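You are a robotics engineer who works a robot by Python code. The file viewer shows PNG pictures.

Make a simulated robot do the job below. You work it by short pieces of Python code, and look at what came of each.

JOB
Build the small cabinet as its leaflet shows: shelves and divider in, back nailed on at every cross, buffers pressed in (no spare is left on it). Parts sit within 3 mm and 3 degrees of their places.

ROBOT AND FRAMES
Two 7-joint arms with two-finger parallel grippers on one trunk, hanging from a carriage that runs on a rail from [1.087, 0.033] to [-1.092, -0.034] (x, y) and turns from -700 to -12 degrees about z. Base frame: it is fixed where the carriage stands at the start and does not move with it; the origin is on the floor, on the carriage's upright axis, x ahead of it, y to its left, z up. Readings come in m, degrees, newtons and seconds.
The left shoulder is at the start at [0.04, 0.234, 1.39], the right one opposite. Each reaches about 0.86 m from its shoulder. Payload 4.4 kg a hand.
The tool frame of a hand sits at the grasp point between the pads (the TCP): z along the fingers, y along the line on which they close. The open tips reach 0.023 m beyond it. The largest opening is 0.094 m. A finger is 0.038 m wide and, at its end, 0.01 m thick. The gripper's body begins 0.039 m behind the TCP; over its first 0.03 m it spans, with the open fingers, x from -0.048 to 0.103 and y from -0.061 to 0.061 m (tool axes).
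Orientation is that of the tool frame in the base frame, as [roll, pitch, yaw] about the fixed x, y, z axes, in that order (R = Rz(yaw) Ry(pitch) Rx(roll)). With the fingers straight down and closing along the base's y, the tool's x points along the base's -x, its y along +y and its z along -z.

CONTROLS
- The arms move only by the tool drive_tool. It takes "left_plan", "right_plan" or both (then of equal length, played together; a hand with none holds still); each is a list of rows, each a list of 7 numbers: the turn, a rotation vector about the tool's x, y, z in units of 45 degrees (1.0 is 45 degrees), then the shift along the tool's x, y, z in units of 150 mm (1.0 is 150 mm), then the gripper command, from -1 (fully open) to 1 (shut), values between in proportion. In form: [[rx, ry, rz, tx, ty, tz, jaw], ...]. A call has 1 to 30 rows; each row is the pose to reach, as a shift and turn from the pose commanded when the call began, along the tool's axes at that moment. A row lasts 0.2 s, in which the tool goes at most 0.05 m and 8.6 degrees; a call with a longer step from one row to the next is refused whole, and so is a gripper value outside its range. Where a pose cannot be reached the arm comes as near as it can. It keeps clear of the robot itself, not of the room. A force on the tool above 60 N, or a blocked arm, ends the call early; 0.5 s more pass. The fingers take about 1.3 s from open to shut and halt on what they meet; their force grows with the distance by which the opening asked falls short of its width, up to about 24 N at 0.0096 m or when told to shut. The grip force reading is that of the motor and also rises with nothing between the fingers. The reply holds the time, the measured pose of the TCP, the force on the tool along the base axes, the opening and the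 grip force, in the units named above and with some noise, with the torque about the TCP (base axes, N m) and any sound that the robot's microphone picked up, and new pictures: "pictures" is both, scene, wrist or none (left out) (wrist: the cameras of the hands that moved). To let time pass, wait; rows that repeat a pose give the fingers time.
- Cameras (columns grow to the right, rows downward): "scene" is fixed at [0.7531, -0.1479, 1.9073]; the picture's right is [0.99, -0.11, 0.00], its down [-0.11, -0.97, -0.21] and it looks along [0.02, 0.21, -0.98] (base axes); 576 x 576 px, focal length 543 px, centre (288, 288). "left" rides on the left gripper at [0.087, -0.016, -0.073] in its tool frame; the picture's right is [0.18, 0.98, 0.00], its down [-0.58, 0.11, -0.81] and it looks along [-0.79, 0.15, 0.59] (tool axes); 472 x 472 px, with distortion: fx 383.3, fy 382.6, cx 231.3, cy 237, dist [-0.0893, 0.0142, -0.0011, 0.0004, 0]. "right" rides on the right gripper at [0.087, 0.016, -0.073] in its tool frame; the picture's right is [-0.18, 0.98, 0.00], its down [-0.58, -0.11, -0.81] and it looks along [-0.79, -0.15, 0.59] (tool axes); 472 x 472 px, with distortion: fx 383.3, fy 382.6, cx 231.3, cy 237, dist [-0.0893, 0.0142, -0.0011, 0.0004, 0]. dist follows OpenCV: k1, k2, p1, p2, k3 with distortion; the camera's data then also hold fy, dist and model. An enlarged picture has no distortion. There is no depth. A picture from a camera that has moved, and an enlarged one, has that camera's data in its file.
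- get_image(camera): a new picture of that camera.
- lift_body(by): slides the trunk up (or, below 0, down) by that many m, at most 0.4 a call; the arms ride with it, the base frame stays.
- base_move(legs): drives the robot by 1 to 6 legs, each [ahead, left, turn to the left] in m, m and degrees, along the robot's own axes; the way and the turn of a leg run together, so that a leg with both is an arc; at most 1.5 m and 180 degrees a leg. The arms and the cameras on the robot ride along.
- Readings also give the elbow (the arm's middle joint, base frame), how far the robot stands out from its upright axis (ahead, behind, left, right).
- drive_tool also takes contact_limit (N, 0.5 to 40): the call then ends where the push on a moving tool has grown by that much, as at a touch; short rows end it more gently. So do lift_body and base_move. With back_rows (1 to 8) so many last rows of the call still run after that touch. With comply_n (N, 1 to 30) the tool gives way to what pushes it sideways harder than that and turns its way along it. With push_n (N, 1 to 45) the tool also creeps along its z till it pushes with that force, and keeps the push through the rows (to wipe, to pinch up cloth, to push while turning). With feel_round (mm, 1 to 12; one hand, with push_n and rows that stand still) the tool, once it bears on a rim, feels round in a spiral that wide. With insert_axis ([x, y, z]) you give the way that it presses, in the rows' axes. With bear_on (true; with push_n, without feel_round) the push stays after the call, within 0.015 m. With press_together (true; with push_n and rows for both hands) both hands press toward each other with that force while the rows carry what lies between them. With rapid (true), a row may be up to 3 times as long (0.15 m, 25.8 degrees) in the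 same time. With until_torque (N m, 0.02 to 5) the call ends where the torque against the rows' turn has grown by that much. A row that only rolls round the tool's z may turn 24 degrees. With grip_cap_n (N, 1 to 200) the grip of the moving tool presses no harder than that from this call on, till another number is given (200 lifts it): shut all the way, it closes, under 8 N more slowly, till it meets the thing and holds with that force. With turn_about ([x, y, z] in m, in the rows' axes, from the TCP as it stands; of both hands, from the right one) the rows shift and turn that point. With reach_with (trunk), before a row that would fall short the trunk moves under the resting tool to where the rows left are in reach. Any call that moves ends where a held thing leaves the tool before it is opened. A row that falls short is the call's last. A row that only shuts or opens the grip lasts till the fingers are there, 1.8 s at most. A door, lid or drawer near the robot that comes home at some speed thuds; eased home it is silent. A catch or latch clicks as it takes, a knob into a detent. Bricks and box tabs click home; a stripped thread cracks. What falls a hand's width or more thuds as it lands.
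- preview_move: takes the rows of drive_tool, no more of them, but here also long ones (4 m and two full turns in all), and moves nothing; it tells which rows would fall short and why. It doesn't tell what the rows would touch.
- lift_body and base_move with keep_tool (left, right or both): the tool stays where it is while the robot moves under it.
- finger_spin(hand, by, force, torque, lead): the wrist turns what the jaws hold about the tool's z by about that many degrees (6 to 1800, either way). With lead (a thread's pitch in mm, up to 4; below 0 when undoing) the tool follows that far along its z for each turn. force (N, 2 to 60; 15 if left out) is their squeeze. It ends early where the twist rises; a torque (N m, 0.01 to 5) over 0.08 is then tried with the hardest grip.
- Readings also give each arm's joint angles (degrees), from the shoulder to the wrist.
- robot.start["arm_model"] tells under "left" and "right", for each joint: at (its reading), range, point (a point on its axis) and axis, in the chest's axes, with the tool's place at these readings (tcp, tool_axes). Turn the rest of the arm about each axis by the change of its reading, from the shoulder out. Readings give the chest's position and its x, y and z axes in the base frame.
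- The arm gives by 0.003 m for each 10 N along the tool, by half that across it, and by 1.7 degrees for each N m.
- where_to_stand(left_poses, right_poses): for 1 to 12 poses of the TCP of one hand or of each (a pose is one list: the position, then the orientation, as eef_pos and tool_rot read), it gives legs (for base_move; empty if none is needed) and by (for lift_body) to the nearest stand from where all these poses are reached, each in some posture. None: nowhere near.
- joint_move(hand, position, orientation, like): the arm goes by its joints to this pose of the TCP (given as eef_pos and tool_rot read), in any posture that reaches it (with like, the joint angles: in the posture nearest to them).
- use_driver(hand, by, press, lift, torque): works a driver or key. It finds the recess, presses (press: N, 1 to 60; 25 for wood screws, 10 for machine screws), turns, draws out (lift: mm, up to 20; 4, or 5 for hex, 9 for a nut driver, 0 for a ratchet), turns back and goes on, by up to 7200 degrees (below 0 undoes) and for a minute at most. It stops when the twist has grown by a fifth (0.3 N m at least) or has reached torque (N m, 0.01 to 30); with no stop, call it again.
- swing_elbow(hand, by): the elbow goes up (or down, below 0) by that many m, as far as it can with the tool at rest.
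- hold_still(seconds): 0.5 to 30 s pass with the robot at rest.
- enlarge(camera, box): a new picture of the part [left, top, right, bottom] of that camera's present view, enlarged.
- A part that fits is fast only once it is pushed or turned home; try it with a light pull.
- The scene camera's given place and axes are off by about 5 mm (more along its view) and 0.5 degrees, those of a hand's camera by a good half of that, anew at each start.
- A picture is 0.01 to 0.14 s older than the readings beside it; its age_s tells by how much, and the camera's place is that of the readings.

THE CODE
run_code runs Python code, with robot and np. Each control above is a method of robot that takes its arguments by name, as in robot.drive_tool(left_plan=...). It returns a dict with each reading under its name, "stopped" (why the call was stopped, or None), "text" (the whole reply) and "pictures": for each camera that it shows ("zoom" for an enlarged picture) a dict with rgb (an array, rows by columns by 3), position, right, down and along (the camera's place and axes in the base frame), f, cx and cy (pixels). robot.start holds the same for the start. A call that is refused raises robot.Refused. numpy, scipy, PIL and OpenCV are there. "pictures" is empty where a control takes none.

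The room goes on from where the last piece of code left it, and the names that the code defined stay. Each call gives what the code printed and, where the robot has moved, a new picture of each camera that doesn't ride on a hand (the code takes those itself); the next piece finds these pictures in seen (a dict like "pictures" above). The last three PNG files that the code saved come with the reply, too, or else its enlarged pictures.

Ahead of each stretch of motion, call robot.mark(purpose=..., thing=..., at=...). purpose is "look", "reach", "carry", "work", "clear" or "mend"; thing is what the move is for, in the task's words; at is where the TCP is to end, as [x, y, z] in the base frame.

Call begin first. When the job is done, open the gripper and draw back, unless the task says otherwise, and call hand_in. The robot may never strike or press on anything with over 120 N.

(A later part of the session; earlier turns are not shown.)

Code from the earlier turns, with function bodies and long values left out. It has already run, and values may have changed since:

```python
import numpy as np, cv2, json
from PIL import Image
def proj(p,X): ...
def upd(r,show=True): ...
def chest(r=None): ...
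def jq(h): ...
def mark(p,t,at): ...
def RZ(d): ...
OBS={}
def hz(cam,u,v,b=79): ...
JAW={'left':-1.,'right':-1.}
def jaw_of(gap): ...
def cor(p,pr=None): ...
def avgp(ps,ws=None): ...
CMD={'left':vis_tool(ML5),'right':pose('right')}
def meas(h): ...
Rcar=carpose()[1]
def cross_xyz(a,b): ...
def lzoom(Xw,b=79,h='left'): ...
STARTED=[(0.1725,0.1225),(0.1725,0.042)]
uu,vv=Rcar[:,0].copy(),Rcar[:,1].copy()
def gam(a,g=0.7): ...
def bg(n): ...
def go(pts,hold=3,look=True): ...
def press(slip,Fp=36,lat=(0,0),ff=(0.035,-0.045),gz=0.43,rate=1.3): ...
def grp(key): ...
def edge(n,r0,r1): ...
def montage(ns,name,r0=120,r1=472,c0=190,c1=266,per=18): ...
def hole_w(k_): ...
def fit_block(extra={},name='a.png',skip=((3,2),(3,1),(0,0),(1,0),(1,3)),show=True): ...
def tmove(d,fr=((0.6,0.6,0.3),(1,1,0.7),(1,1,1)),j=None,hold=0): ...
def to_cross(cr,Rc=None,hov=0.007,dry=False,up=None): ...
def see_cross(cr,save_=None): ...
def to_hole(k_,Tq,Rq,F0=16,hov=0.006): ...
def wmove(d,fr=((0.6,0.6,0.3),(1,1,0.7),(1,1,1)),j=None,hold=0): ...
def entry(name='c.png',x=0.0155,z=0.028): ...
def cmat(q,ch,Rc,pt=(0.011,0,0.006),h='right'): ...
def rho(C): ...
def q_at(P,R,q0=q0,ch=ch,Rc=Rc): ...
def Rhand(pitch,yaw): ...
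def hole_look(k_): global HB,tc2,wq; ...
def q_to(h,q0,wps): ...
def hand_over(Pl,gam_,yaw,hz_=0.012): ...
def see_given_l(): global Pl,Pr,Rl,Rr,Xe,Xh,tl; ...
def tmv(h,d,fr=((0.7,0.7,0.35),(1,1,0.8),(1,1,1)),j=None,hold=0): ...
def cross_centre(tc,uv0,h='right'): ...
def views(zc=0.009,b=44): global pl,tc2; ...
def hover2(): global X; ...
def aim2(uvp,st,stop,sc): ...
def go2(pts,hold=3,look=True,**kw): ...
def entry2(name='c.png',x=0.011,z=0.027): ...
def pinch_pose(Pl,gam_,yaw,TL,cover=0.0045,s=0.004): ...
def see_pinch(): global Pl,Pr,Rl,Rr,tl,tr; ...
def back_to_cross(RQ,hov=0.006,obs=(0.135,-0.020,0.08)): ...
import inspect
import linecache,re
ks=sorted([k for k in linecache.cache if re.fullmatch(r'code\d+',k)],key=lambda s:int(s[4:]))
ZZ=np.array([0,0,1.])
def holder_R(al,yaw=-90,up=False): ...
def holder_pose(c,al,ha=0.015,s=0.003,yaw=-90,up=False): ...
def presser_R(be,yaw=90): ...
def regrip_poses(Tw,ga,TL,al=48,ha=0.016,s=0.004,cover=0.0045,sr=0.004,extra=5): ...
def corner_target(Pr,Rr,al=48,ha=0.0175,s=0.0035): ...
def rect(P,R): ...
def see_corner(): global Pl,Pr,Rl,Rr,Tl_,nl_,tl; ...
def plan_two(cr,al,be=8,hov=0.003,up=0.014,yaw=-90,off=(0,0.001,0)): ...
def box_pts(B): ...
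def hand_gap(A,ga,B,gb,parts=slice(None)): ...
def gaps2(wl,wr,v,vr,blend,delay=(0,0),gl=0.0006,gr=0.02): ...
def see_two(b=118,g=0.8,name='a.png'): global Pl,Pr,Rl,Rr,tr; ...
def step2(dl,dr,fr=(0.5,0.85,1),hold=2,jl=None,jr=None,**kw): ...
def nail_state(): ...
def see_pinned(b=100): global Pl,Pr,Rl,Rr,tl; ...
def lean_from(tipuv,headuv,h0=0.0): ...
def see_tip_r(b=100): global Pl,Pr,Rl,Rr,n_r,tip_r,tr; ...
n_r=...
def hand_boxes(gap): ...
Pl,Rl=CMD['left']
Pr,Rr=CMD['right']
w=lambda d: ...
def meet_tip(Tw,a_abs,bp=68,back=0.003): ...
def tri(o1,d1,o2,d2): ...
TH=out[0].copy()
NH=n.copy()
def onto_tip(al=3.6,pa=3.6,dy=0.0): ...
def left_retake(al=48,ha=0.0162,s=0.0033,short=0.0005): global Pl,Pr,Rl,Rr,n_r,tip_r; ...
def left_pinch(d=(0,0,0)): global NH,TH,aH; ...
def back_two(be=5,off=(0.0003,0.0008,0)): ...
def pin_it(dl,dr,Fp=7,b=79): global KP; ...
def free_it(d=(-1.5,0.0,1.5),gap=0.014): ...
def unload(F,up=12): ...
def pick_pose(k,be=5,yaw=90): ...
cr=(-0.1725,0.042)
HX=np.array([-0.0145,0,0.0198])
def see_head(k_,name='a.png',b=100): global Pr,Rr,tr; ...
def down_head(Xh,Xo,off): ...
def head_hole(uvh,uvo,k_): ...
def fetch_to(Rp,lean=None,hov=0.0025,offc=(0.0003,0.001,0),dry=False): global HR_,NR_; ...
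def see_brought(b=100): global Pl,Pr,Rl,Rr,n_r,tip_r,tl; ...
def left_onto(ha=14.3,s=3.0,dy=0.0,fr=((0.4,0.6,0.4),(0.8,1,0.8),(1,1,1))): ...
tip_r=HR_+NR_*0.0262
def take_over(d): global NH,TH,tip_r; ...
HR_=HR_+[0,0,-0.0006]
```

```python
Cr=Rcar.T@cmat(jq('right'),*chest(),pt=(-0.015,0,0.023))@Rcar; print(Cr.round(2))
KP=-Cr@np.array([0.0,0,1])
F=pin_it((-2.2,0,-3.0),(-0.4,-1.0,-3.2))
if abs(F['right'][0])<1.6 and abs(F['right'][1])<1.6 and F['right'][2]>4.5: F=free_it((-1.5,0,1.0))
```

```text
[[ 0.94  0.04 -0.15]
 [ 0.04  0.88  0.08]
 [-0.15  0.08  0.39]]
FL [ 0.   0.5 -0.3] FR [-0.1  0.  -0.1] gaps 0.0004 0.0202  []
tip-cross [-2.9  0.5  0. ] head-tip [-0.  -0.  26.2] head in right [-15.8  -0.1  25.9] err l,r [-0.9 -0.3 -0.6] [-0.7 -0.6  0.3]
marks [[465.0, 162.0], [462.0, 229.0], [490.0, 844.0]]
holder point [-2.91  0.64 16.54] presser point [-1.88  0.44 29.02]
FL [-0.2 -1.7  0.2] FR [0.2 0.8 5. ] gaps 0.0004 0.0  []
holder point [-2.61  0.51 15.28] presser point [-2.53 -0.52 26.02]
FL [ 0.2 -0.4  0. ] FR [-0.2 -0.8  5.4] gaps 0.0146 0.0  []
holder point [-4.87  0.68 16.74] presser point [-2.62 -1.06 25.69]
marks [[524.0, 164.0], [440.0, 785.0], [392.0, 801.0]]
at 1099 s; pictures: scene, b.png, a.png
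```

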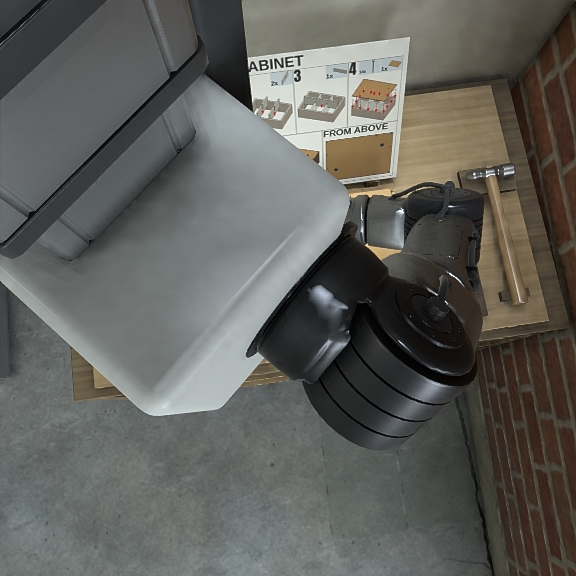

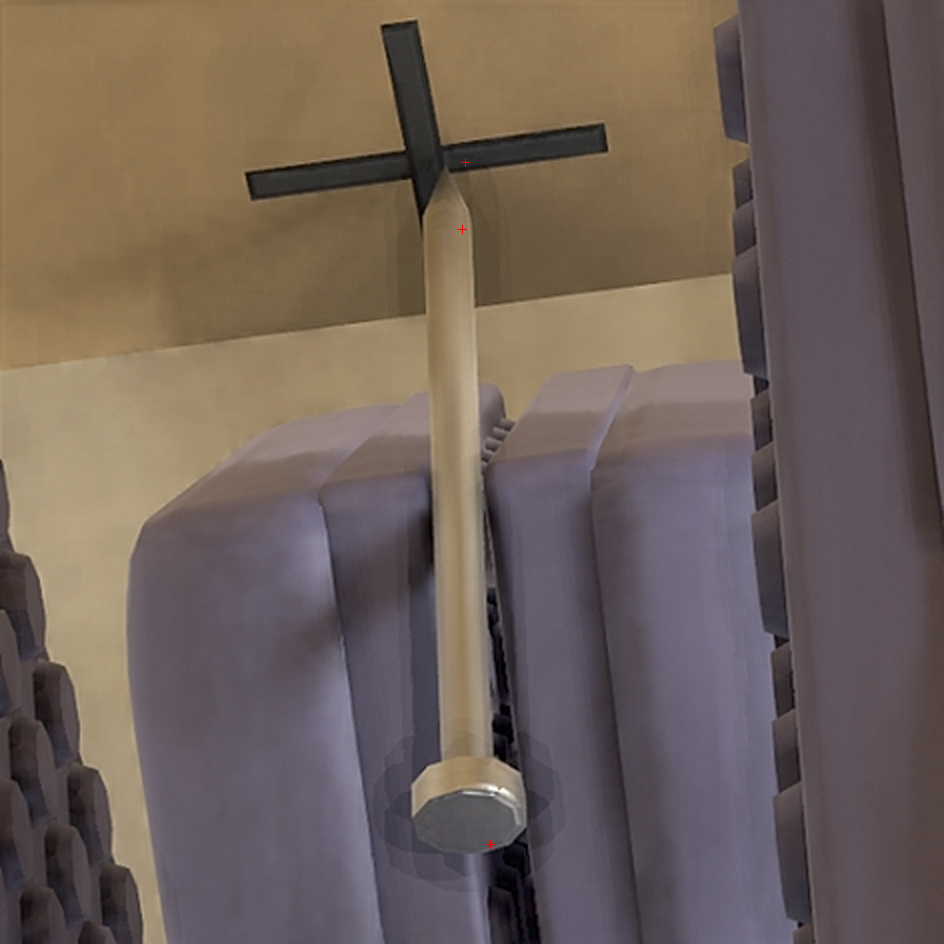

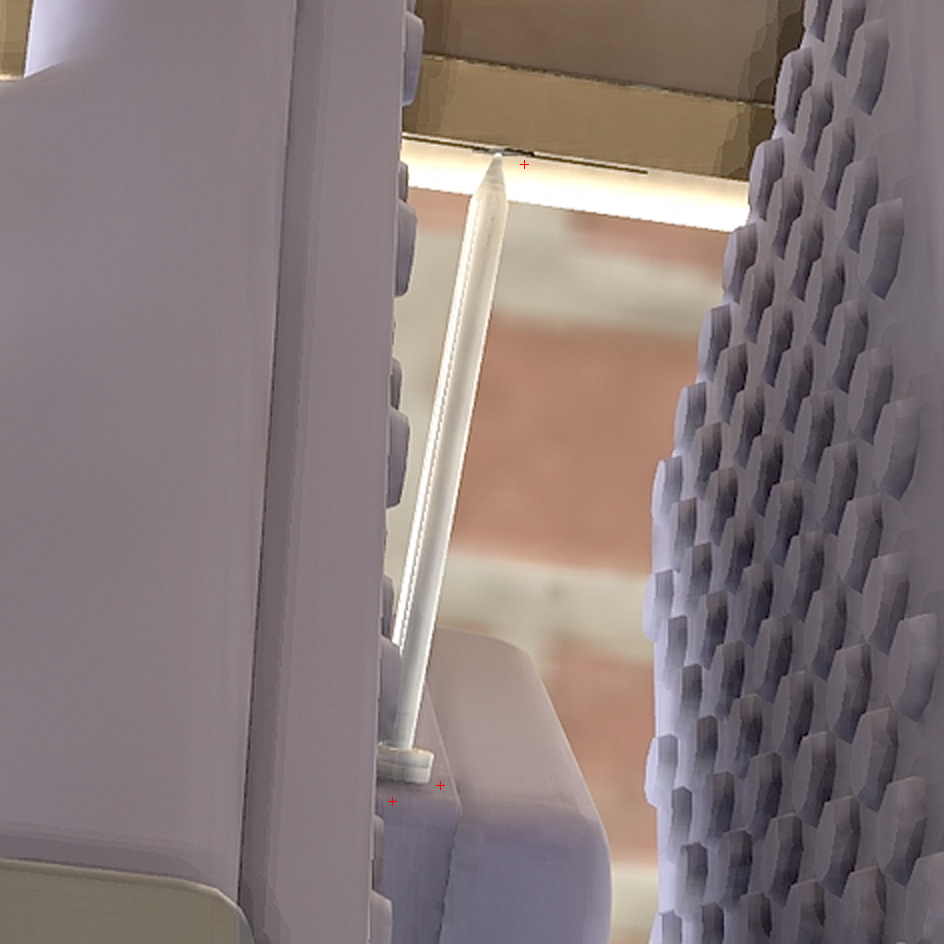

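```python
mark('work','nail',CMD['right'][0]+[0.002,0,-0.008])
F=step2((-3,-1.5,0.5),(2.8,0.8,-1.6),hold=3); nail_state(); see_pinned()
```

```text
FL [-0.2 -0.3 -0.2] FR [0.8 0.  7.9] gaps 0.0146 0.0  []
holder point [-7.88 -1.27 17.55] presser point [ 0.88  0.46 25.51]
marks [[517.0, 170.0], [432.0, 779.0], [416.0, 781.0]]
at 1100 s; pictures: scene, a.png
```

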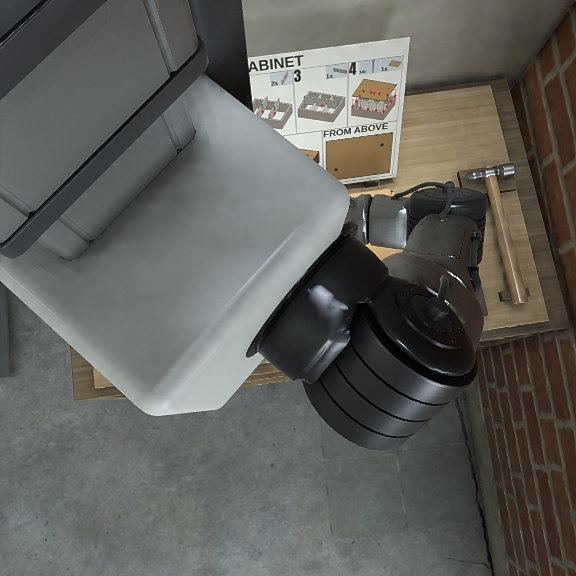

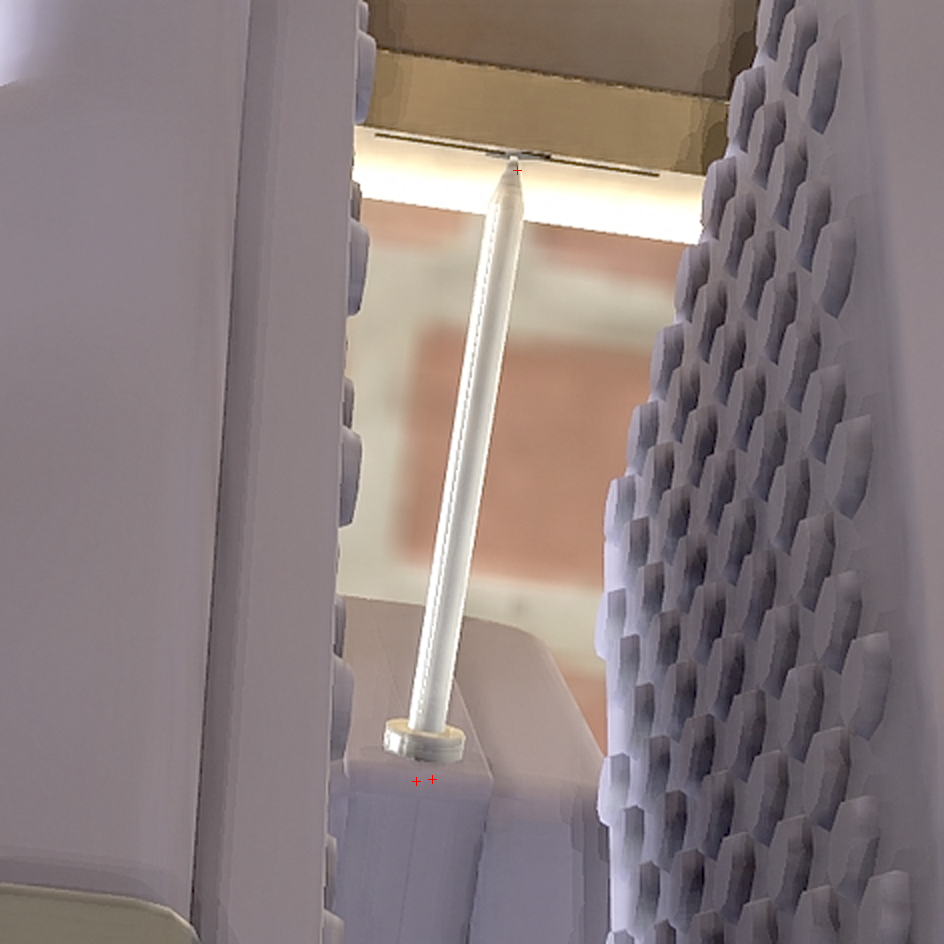

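```python
F=step2(None,(1.3,-1.3,-9.1),fr=(0.4,0.8,1),hold=3); nail_state(); see_pinned()
```

```text
FL [-0.1  0.1  0. ] FR [ 1.8  1.2 26.4] gaps 0.0146 0.0  []
holder point [-7.19 -0.82 16.97] presser point [ 0.75  1.48 23.14]
marks [[515.0, 173.0], [431.0, 784.0], [446.0, 735.0]]
at 1101 s; pictures: scene, a.png
```

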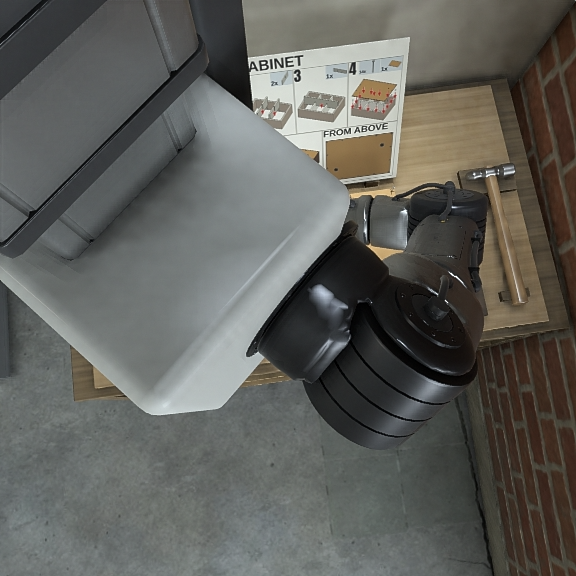

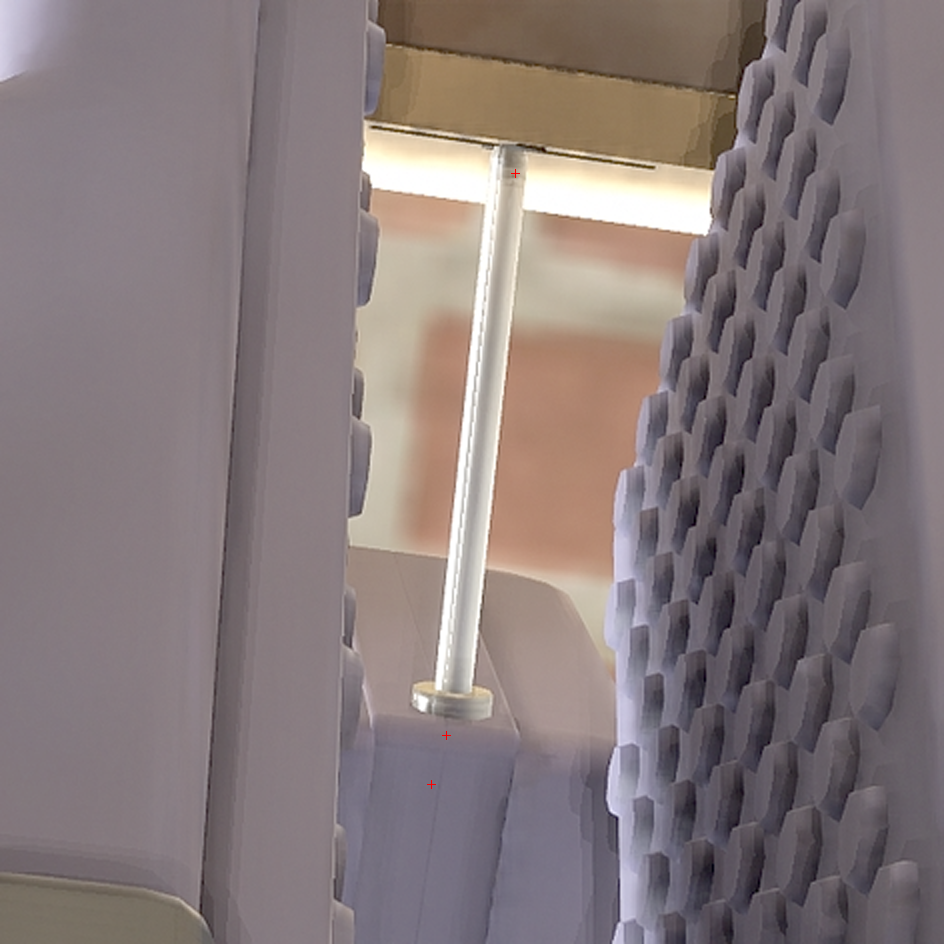

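```python
F=step2(None,[(0.3,-0.6,-1.6),(0.7,-1.0,-3.6),(1.1,-1.3,-5.8),(1.2,-1.3,-7.8),(1.2,-1.3,-8.8)],hold=3); nail_state(); see_pinned()
```

```text
FL [-0.1  0.3  0. ] FR [ 2.9  0.2 46. ] gaps 0.0146 0.0  []
holder point [-6.92 -0.71 16.98] presser point [ 0.56  1.51 22.37]
marks [[523.0, 172.0], [439.0, 784.0], [457.0, 720.0]]
at 1103 s; pictures: scene, a.png
```

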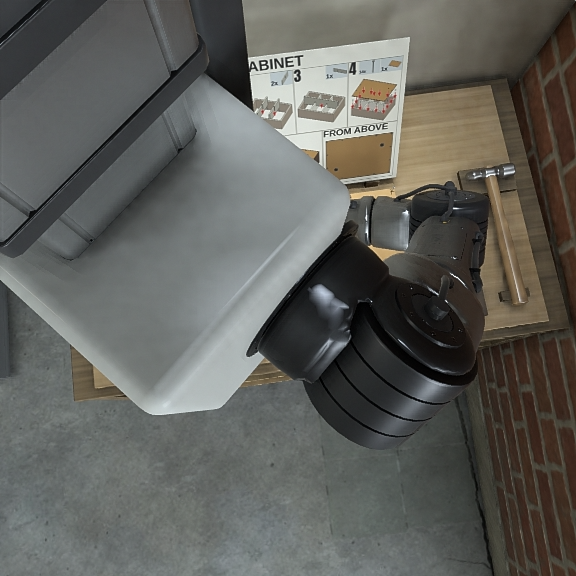

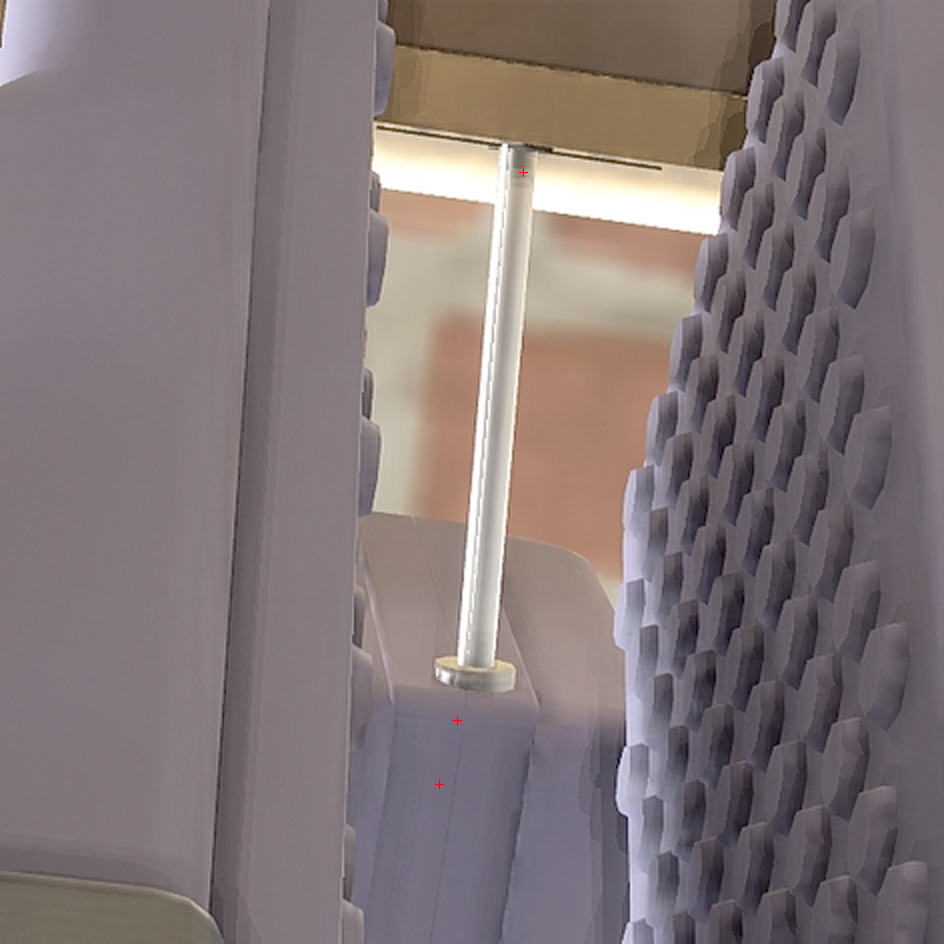

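```python
F=step2(None,[(0.1,-1.0,-0.5),(0.2,-1.6,-1.5),(0.3,-1.7,-2.3)],hold=3); nail_state(); see_pinned()
```

```text
FL [ 0.1 -0.1  0.2] FR [ 1.9  2.  40.1] gaps 0.0146 0.0  []
holder point [-6.95 -0.03 17.82] presser point [ 1.42  0.89 18.03]
marks [[519.0, 168.0], [436.0, 782.0], [450.0, 611.0]]
at 1104 s; pictures: scene, a.png
```

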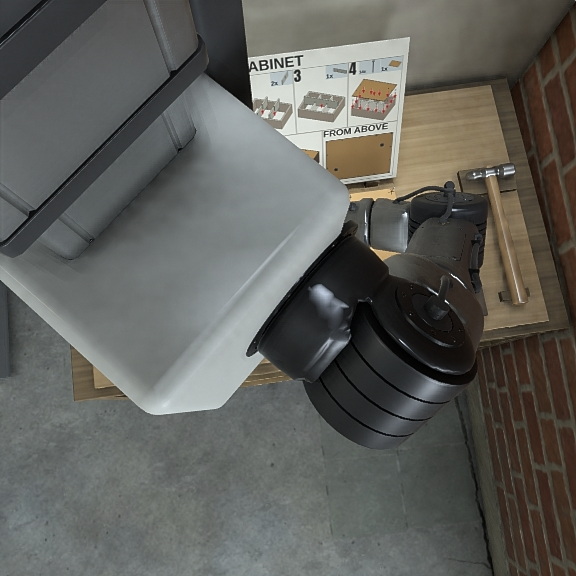

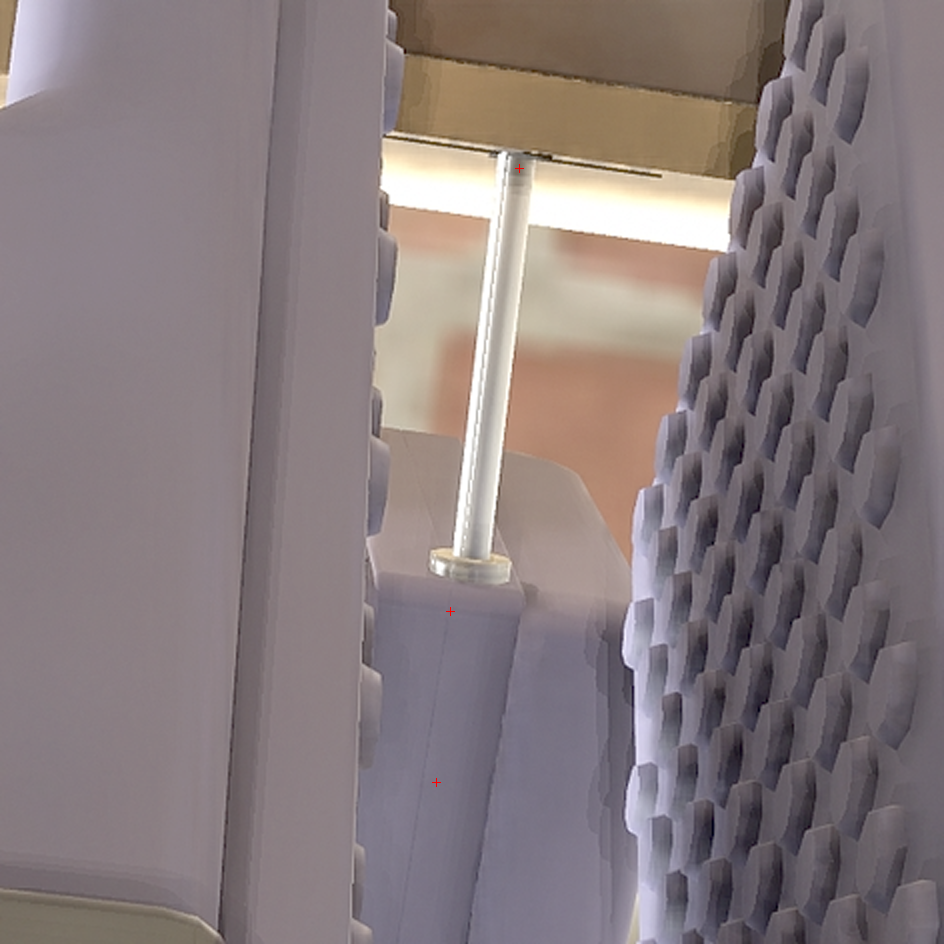

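```python
F=unload(F,14); see_pinned(); STARTED.append(cr)
```

```text
FL [0.1 0.1 0.2] FR [0.4 0.8 9.8] gaps 0.0146 0.0  []
FL [ 0.1 -0.5  0. ] FR [-0.4 -0.1  0. ] gaps 0.0146 0.0  []
marks [[521.0, 169.0], [435.0, 781.0], [444.0, 909.0]]
at 1107 s; pictures: scene, a.png
```

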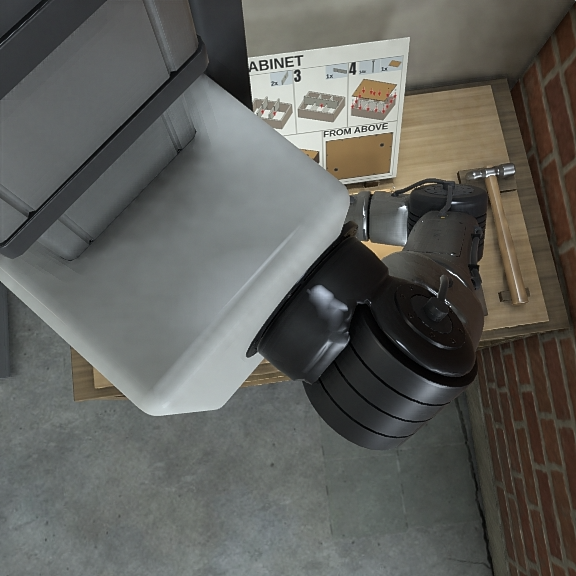

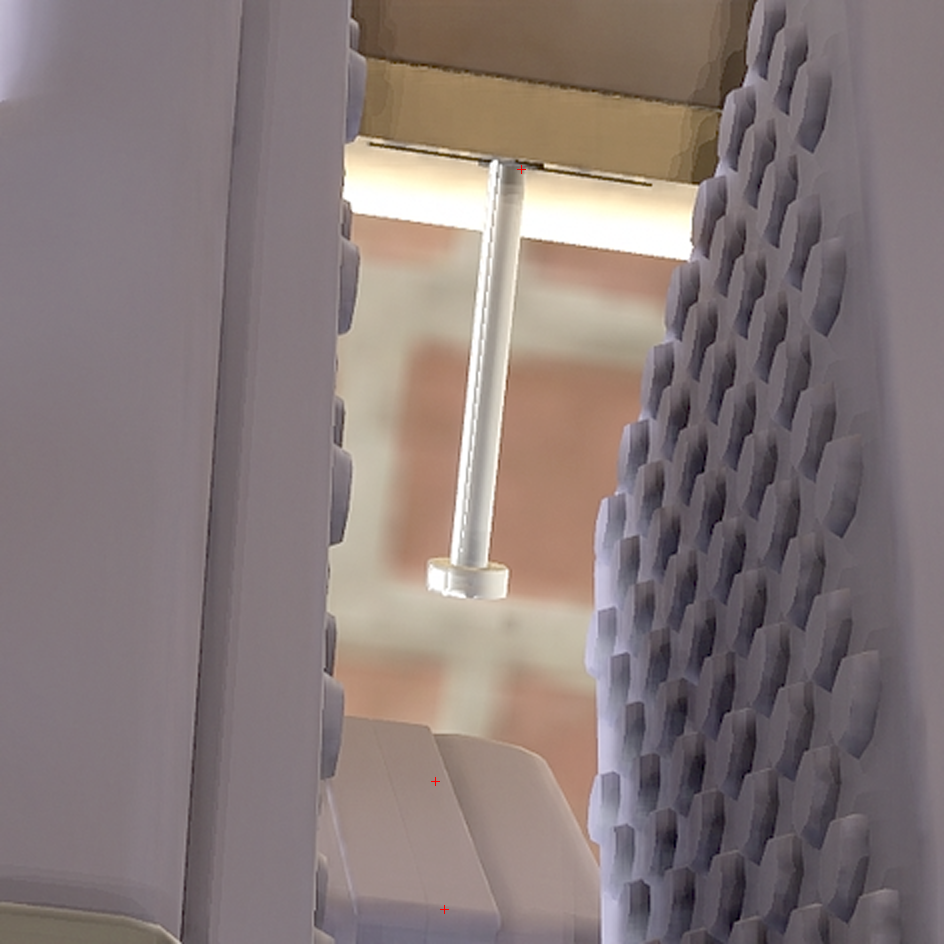

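```python
import glob,os
fs=sorted(glob.glob('pics/*'),key=os.path.getmtime); print(len(fs),fs[-5:]); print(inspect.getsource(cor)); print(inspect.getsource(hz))
pr_=hz('right',236,236,472) if False else None
p=robot.get_image(camera='right')['pictures']['right']; Image.fromarray(gam(p['rgb'])).resize((944,944),Image.BICUBIC).save('b.png')
p=robot.get_image(camera='left')['pictures']['left']; Image.fromarray(gam(p['rgb'])).resize((944,944),Image.BICUBIC).save('c.png')
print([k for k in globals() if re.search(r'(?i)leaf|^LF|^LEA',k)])
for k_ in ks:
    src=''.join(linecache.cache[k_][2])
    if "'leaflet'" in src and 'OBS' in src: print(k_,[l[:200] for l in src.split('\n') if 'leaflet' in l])
```

```text
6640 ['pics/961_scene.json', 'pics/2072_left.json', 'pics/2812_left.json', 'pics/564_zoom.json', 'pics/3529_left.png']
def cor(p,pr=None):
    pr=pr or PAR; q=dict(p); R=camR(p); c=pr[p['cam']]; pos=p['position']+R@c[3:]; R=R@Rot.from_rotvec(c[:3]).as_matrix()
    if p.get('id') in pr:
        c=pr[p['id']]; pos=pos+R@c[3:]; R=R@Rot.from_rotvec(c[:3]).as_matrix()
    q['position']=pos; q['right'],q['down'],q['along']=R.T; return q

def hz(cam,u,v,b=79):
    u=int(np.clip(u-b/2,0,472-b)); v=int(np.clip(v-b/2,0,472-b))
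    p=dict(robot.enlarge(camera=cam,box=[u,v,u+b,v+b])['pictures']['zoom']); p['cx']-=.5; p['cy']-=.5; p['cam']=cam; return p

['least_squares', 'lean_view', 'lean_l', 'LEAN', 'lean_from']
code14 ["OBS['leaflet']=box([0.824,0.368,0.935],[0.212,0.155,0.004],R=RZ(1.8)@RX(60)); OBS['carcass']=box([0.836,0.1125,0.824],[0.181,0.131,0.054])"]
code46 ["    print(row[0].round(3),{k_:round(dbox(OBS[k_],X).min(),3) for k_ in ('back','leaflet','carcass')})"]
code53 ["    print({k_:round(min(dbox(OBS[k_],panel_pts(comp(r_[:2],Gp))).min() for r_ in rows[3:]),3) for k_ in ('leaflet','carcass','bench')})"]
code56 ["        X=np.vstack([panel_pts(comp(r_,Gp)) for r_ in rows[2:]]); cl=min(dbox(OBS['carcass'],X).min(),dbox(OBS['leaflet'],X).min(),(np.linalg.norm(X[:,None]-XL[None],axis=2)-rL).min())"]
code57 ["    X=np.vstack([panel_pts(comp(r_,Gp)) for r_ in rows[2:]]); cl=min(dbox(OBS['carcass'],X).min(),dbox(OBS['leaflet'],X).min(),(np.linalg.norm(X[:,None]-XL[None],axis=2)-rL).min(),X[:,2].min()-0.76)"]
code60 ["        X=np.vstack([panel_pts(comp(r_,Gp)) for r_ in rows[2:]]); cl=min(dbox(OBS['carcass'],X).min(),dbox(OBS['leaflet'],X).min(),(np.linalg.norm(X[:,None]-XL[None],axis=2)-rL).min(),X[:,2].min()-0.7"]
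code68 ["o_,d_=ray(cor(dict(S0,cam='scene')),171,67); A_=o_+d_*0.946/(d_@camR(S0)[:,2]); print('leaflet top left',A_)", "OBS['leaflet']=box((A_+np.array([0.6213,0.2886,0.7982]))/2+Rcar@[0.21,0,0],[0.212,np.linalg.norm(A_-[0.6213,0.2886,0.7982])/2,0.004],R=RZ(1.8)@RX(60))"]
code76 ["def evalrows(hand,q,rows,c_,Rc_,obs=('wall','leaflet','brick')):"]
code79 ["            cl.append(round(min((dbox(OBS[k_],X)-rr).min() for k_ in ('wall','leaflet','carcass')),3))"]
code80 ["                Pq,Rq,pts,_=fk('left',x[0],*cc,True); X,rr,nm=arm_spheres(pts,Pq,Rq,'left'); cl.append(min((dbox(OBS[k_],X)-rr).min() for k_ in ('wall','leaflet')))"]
at 1107 s; pictures: b.png, c.png
```

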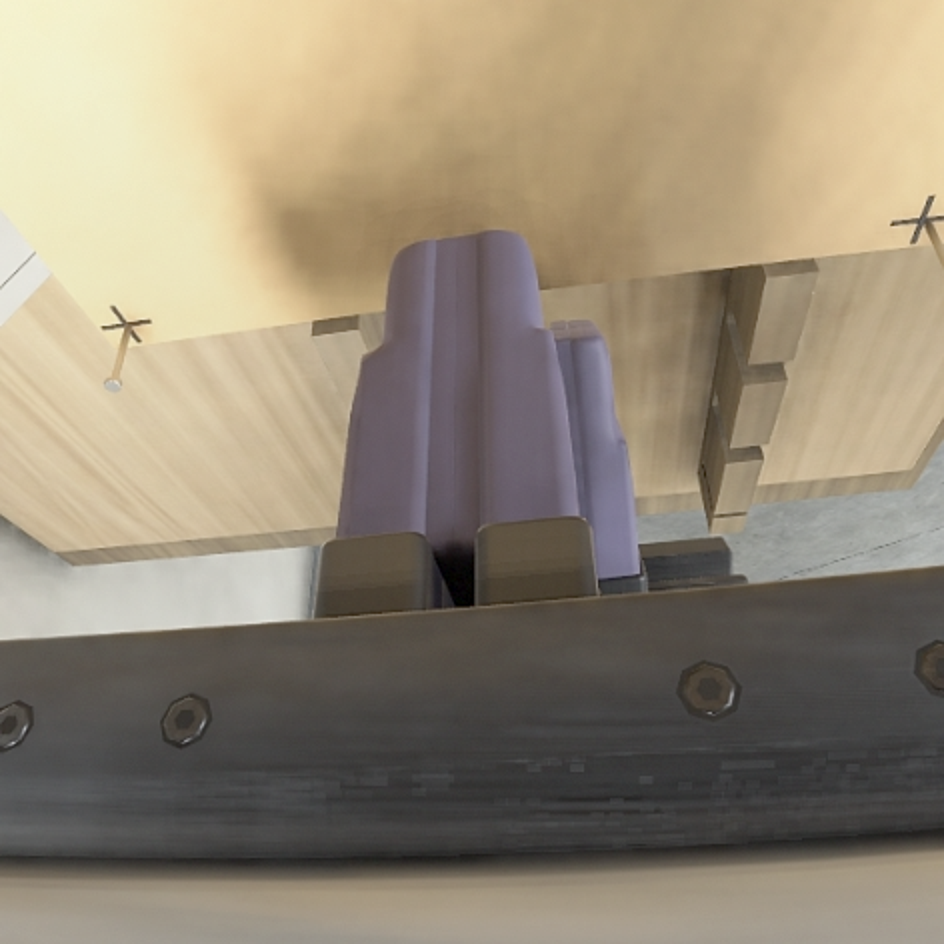

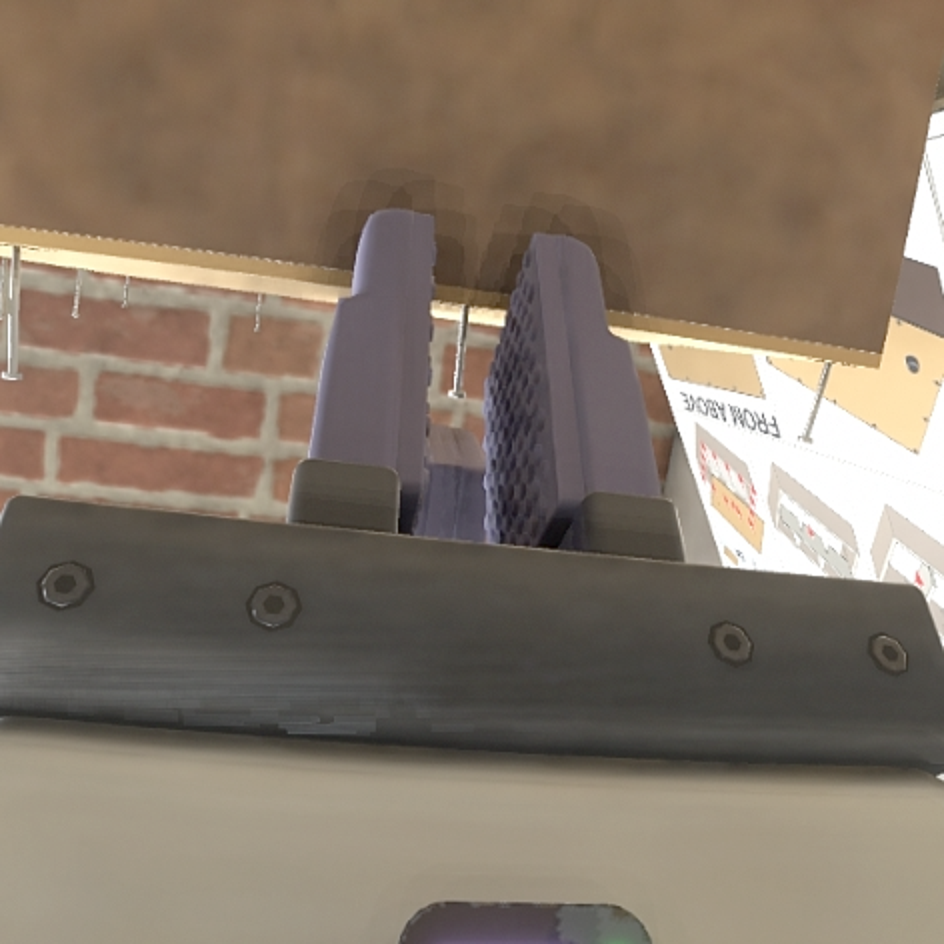

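```python
zl=cor(hz('left',360,215,160)); Image.fromarray(zl['rgb']).resize((944,944),Image.BICUBIC).save('a.png')
zs=dict(robot.enlarge(camera='scene',box=[280,20,460,200])['pictures']['zoom']); zs['cx']-=.5; zs['cy']-=.5; zs['cam']='scene'; zs=cor(zs); Image.fromarray(zs['rgb']).resize((944,944),Image.BICUBIC).save('b.png'); print(zl['rgb'].shape,zs['rgb'].shape)
c_,R_,h_=OBS['leaflet']; E=[c_+R_@[h_[0],s_*h_[1],h_[2]] for s_ in (-1,-0.3,0.3,1)]; print(np.array(E)); print((proj(zl,E)*944/zl['rgb'].shape[0]).round(0),(proj(zs,E)*944/zs['rgb'].shape[0]).round(0))
```

```text
(472, 472, 3) (576, 576, 3)
[[1.043  0.2995 0.7996]
 [1.0413 0.3528 0.8919]
 [1.0399 0.3984 0.971 ]
 [1.0382 0.4517 1.0633]]
[[ 144. -142.]
 [ 279.  268.]
 [ 386.  590.]
 [ 500.  937.]] [[608. 830.]
 [630. 607.]
 [652. 388.]
 [681.  93.]]
at 1107 s; pictures: a.png, b.png
```

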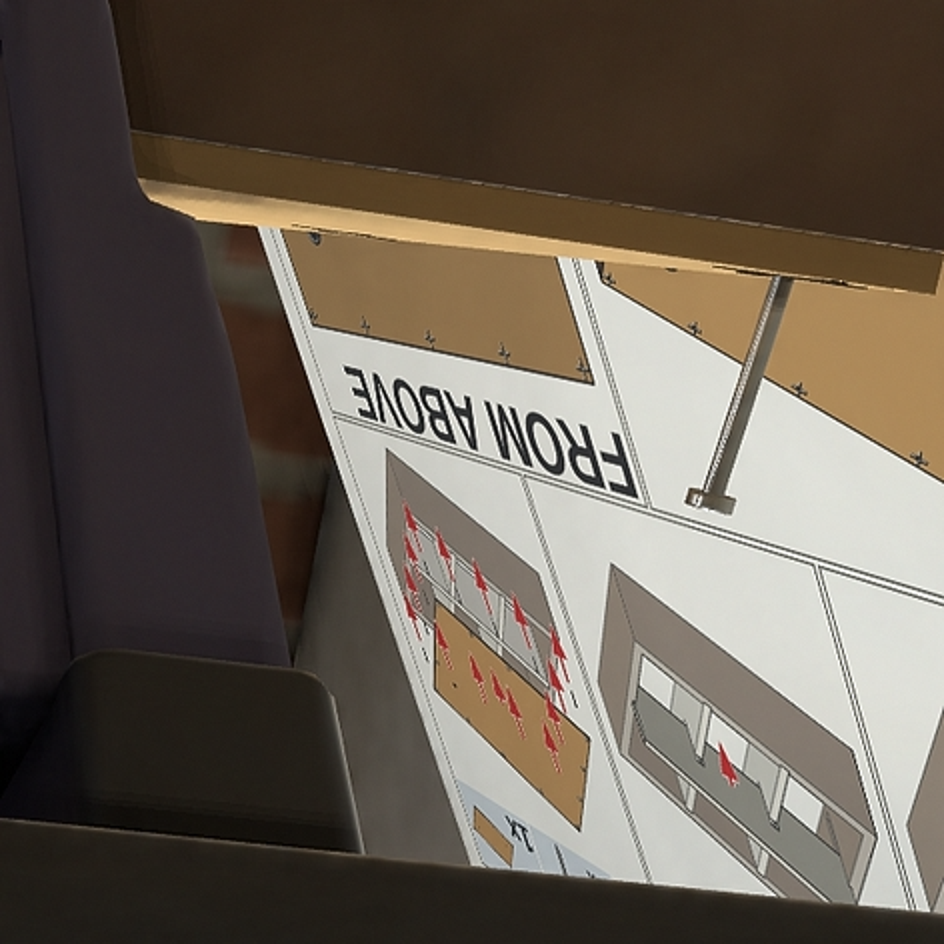

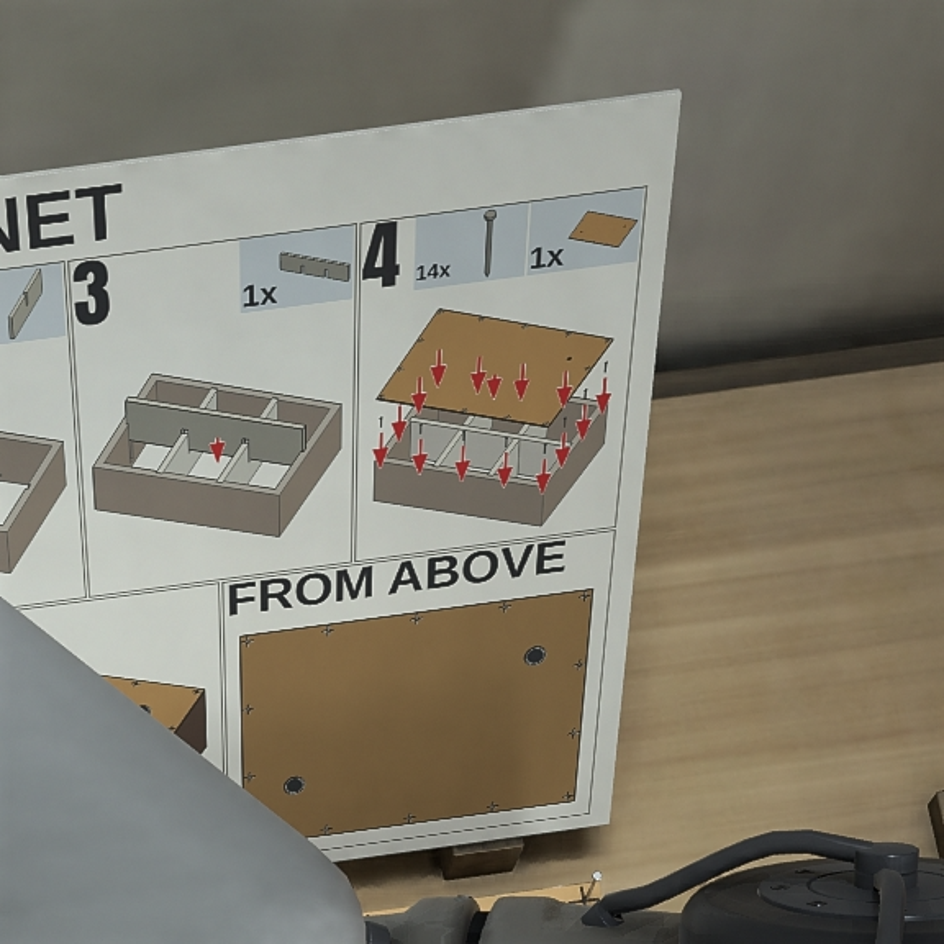

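```python
c=cross_xyz(-0.1725,0.1225); zr=lzoom(c+ZZ*0.01,60,h='right'); Image.fromarray(gam(zr['rgb'])).resize((944,944),Image.BICUBIC).save('a.png')
print('vertical in left pic',(proj(zl,[c,c+ZZ*0.0185])*2).round(0),'in right pic',(proj(zr,[c,c+ZZ*0.0185])*2).round(0))
LN=OBS['leaflet'][1][:,2]; LP=OBS['leaflet'][0]+LN*0.006; print(LN)
def cam_corners(h):
    s_=-1 if h=='left' else 1; pos=np.array([0.087,0.016*s_,-0.073]); rt=np.array([-0.18*s_,0.98,0]); dn=np.array([-0.58,-0.11*s_,-0.81]); al=np.array([-0.79,-0.15*s_,0.59])
    return np.array([pos+rt*a+dn*b+al*c for a in (-0.022,0.022) for b in (-0.022,0.022) for c in (0.001,-0.025)])
def leaf_gap(P,R,h='left'):
    X=np.vstack([cam_corners(h),[[x,y,z] for x in (-0.03,0.03) for y in (-0.061,0.061) for z in (-0.039,-0.1)]]); d=(P+X@R.T-LP)@LN; w=(P+R@[0,0,-0.162]-LP)@LN-0.058
    return d[:8].min(),d[8:].min(),w
def edge_gap(P,R,gap):
    X=P+np.array([[x,y,0.023] for x in np.linspace(-0.019,0.019,39) for y in np.r_[np.linspace(gap/2,gap/2+0.01,5),-np.linspace(gap/2,gap/2+0.01,5)]])@R.T
    q=(X-cross_xyz(0,0))@Rcar; return np.where(q[:,1]>0.1305,np.hypot(q[:,1]-0.1305,np.maximum(q[:,2],0)),q[:,2]).min()
def far_poses(cr,th,lean,al,be,ha,s,hov=0.0):
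    yaw=-90-th; Rh=holder_R(al-lean,yaw); f0=RZ(-th)@uu; up=ZZ*np.cos(np.radians(lean))+f0*np.sin(np.radians(lean)); f=f0*np.cos(np.radians(lean))-ZZ*np.sin(np.radians(lean))
    T=cross_xyz(*cr)+ZZ*hov; Ph=T+up*ha+f*s-Rh@[-0.019,0,0.023]; Rp=presser_R(be+lean,yaw+180)
    return (Ph,Rh),(T+up*0.0262-Rp@[-0.0145,0,0.023],Rp),(T+up*0.0262-Rp@HX,Rp)
for th,lean,al,be,ha in [(43,10,38,15,0.014),(40,10,38,15,0.0148),(38,12,38,15,0.0145),(40,12,40,13,0.0145),(45,10,40,13,0.0145),(36,12,38,15,0.015)]:
    A_,B_,G_=far_poses((0,0.1225),th,lean,al,be,ha,0.003)
    print((th,lean,al,be,ha),'leaflet',(np.array(leaf_gap(*A_))*1000).round(0),'edge shut/open',round(edge_gap(*A_,0.0018)*1000,1),round(edge_gap(*A_,0.014)*1000,1),'hands pin',round(hand_gap(A_,0.002,B_,0.0)*1000,1),'hand-over',round(hand_gap(A_,0.002,G_,0.0036)*1000,1),round(hand_gap(A_,0.002,G_,0.0036,slice(2,None))*1000,1))
```

```text
vertical in left pic [[766. 267.]
 [709. 509.]] in right pic [[514. 198.]
 [375. 705.]]
[ 0.0272 -0.8656  0.5   ]
(43, 10, 38, 15, 0.014) leaflet [11. 37. 61.] edge shut/open -1.8 -4.6 hands pin 2.4 hand-over -0.1 1.3
(40, 10, 38, 15, 0.0148) leaflet [17. 38. 65.] edge shut/open -2.4 -3.8 hands pin 1.9 hand-over -0.6 0.9
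(38, 12, 38, 15, 0.0145) leaflet [24. 40. 71.] edge shut/open -2.2 -3.1 hands pin 2.1 hand-over -0.4 1.0
(40, 12, 40, 13, 0.0145) leaflet [17. 38. 65.] edge shut/open -2.9 -4.3 hands pin 2.5 hand-over -0.0 1.4
(45, 10, 40, 13, 0.0145) leaflet [ 4. 35. 54.] edge shut/open -1.7 -5.2 hands pin 2.5 hand-over -0.0 1.4
(36, 12, 38, 15, 0.015) leaflet [28. 41. 74.] edge shut/open -2.6 -2.6 hands pin 1.8 hand-over -0.7 0.7
at 1107 s; pictures: a.png
```

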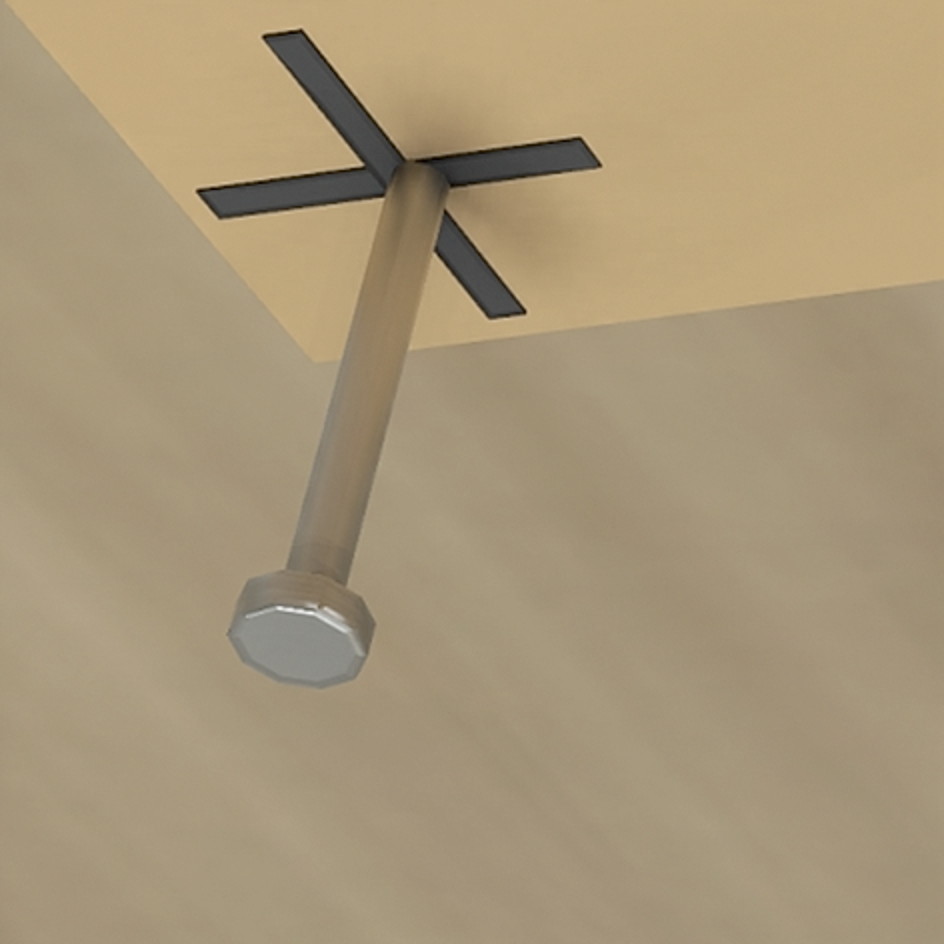

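```python
def far_poses(cr,th,lean,al,be,ha,s,hov=0.0,dv=0.0012):
    yaw=-90-th; Rh=holder_R(al-lean,yaw); f0=RZ(-th)@uu; up=ZZ*np.cos(np.radians(lean))+f0*np.sin(np.radians(lean)); f=f0*np.cos(np.radians(lean))-ZZ*np.sin(np.radians(lean))
    T=cross_xyz(*cr)+ZZ*hov+vv*dv; Ph=T+up*ha+f*s-Rh@[-0.019,0,0.023]; Rp=presser_R(be+lean,yaw+180)
    return (Ph,Rh),(T+up*0.0262-Rp@[-0.0145,0,0.023],Rp),(T+up*0.0262-Rp@HX,Rp)
for D,th,lean,al,be,ha in [(0,44,12,38,16,0.0145),(0,44,14,40,14,0.0145),(46,60,6,44,11,0.0145),(46,62,4,42,13,0.0145),(46,62,0,40,15,0.0145),(46,64,0,38,17,0.0145),(60,72,0,44,11,0.0145),(60,76,0,44,11,0.0145),(75,90,0,46,8,0.0145)]:
    A_,B_,G_=far_poses((0,0.1225),th,lean,al,be,ha,0.003)
    print((D,th,lean,al,be,ha),'leaflet',(np.array(leaf_gap(A_[0]-vv*D*0.001,A_[1]))*1000).round(0),'edge shut/open',round(edge_gap(*A_,0.0018)*1000,1),round(edge_gap(*A_,0.014)*1000,1),'hands pin',round(hand_gap(A_,0.002,B_,0.0)*1000,1),'hand-over',round(hand_gap(A_,0.002,G_,0.0036)*1000,1),round(hand_gap(A_,0.002,G_,0.0036,slice(2,None))*1000,1))
```

```text
(0, 44, 12, 38, 16, 0.0145) leaflet [12. 38. 64.] edge shut/open 0.4 -2.7 hands pin 2.2 hand-over -0.4 2.1
(0, 44, 14, 40, 14, 0.0145) leaflet [12. 39. 64.] edge shut/open 0.2 -2.9 hands pin 2.6 hand-over -0.0 2.5
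(46, 60, 6, 44, 11, 0.0145) leaflet [ 8. 63. 55.] edge shut/open -0.1 -3.1 hands pin 3.4 hand-over 0.8 4.3
(46, 62, 4, 42, 13, 0.0145) leaflet [ 5. 63. 52.] edge shut/open 0.6 -1.8 hands pin 3.0 hand-over 0.4 4.0
(46, 62, 0, 40, 15, 0.0145) leaflet [ 2. 59. 46.] edge shut/open 0.5 -1.6 hands pin 2.6 hand-over 0.0 3.6
(46, 64, 0, 38, 17, 0.0145) leaflet [ 2. 62. 50.] edge shut/open 1.6 0.0 hands pin 2.3 hand-over -0.4 3.2
(60, 72, 0, 44, 11, 0.0145) leaflet [ 0. 65. 38.] edge shut/open 0.9 -0.1 hands pin 3.4 hand-over 0.8 4.3
(60, 76, 0, 44, 11, 0.0145) leaflet [-3. 67. 36.] edge shut/open 1.6 0.6 hands pin 3.4 hand-over 0.8 4.3
(75, 90, 0, 46, 8, 0.0145) leaflet [ 4. 86. 39.] edge shut/open 3.0 3.0 hands pin 3.7 hand-over 1.1 3.6
at 1107 s; pictures: none, as the robot has not moved
```

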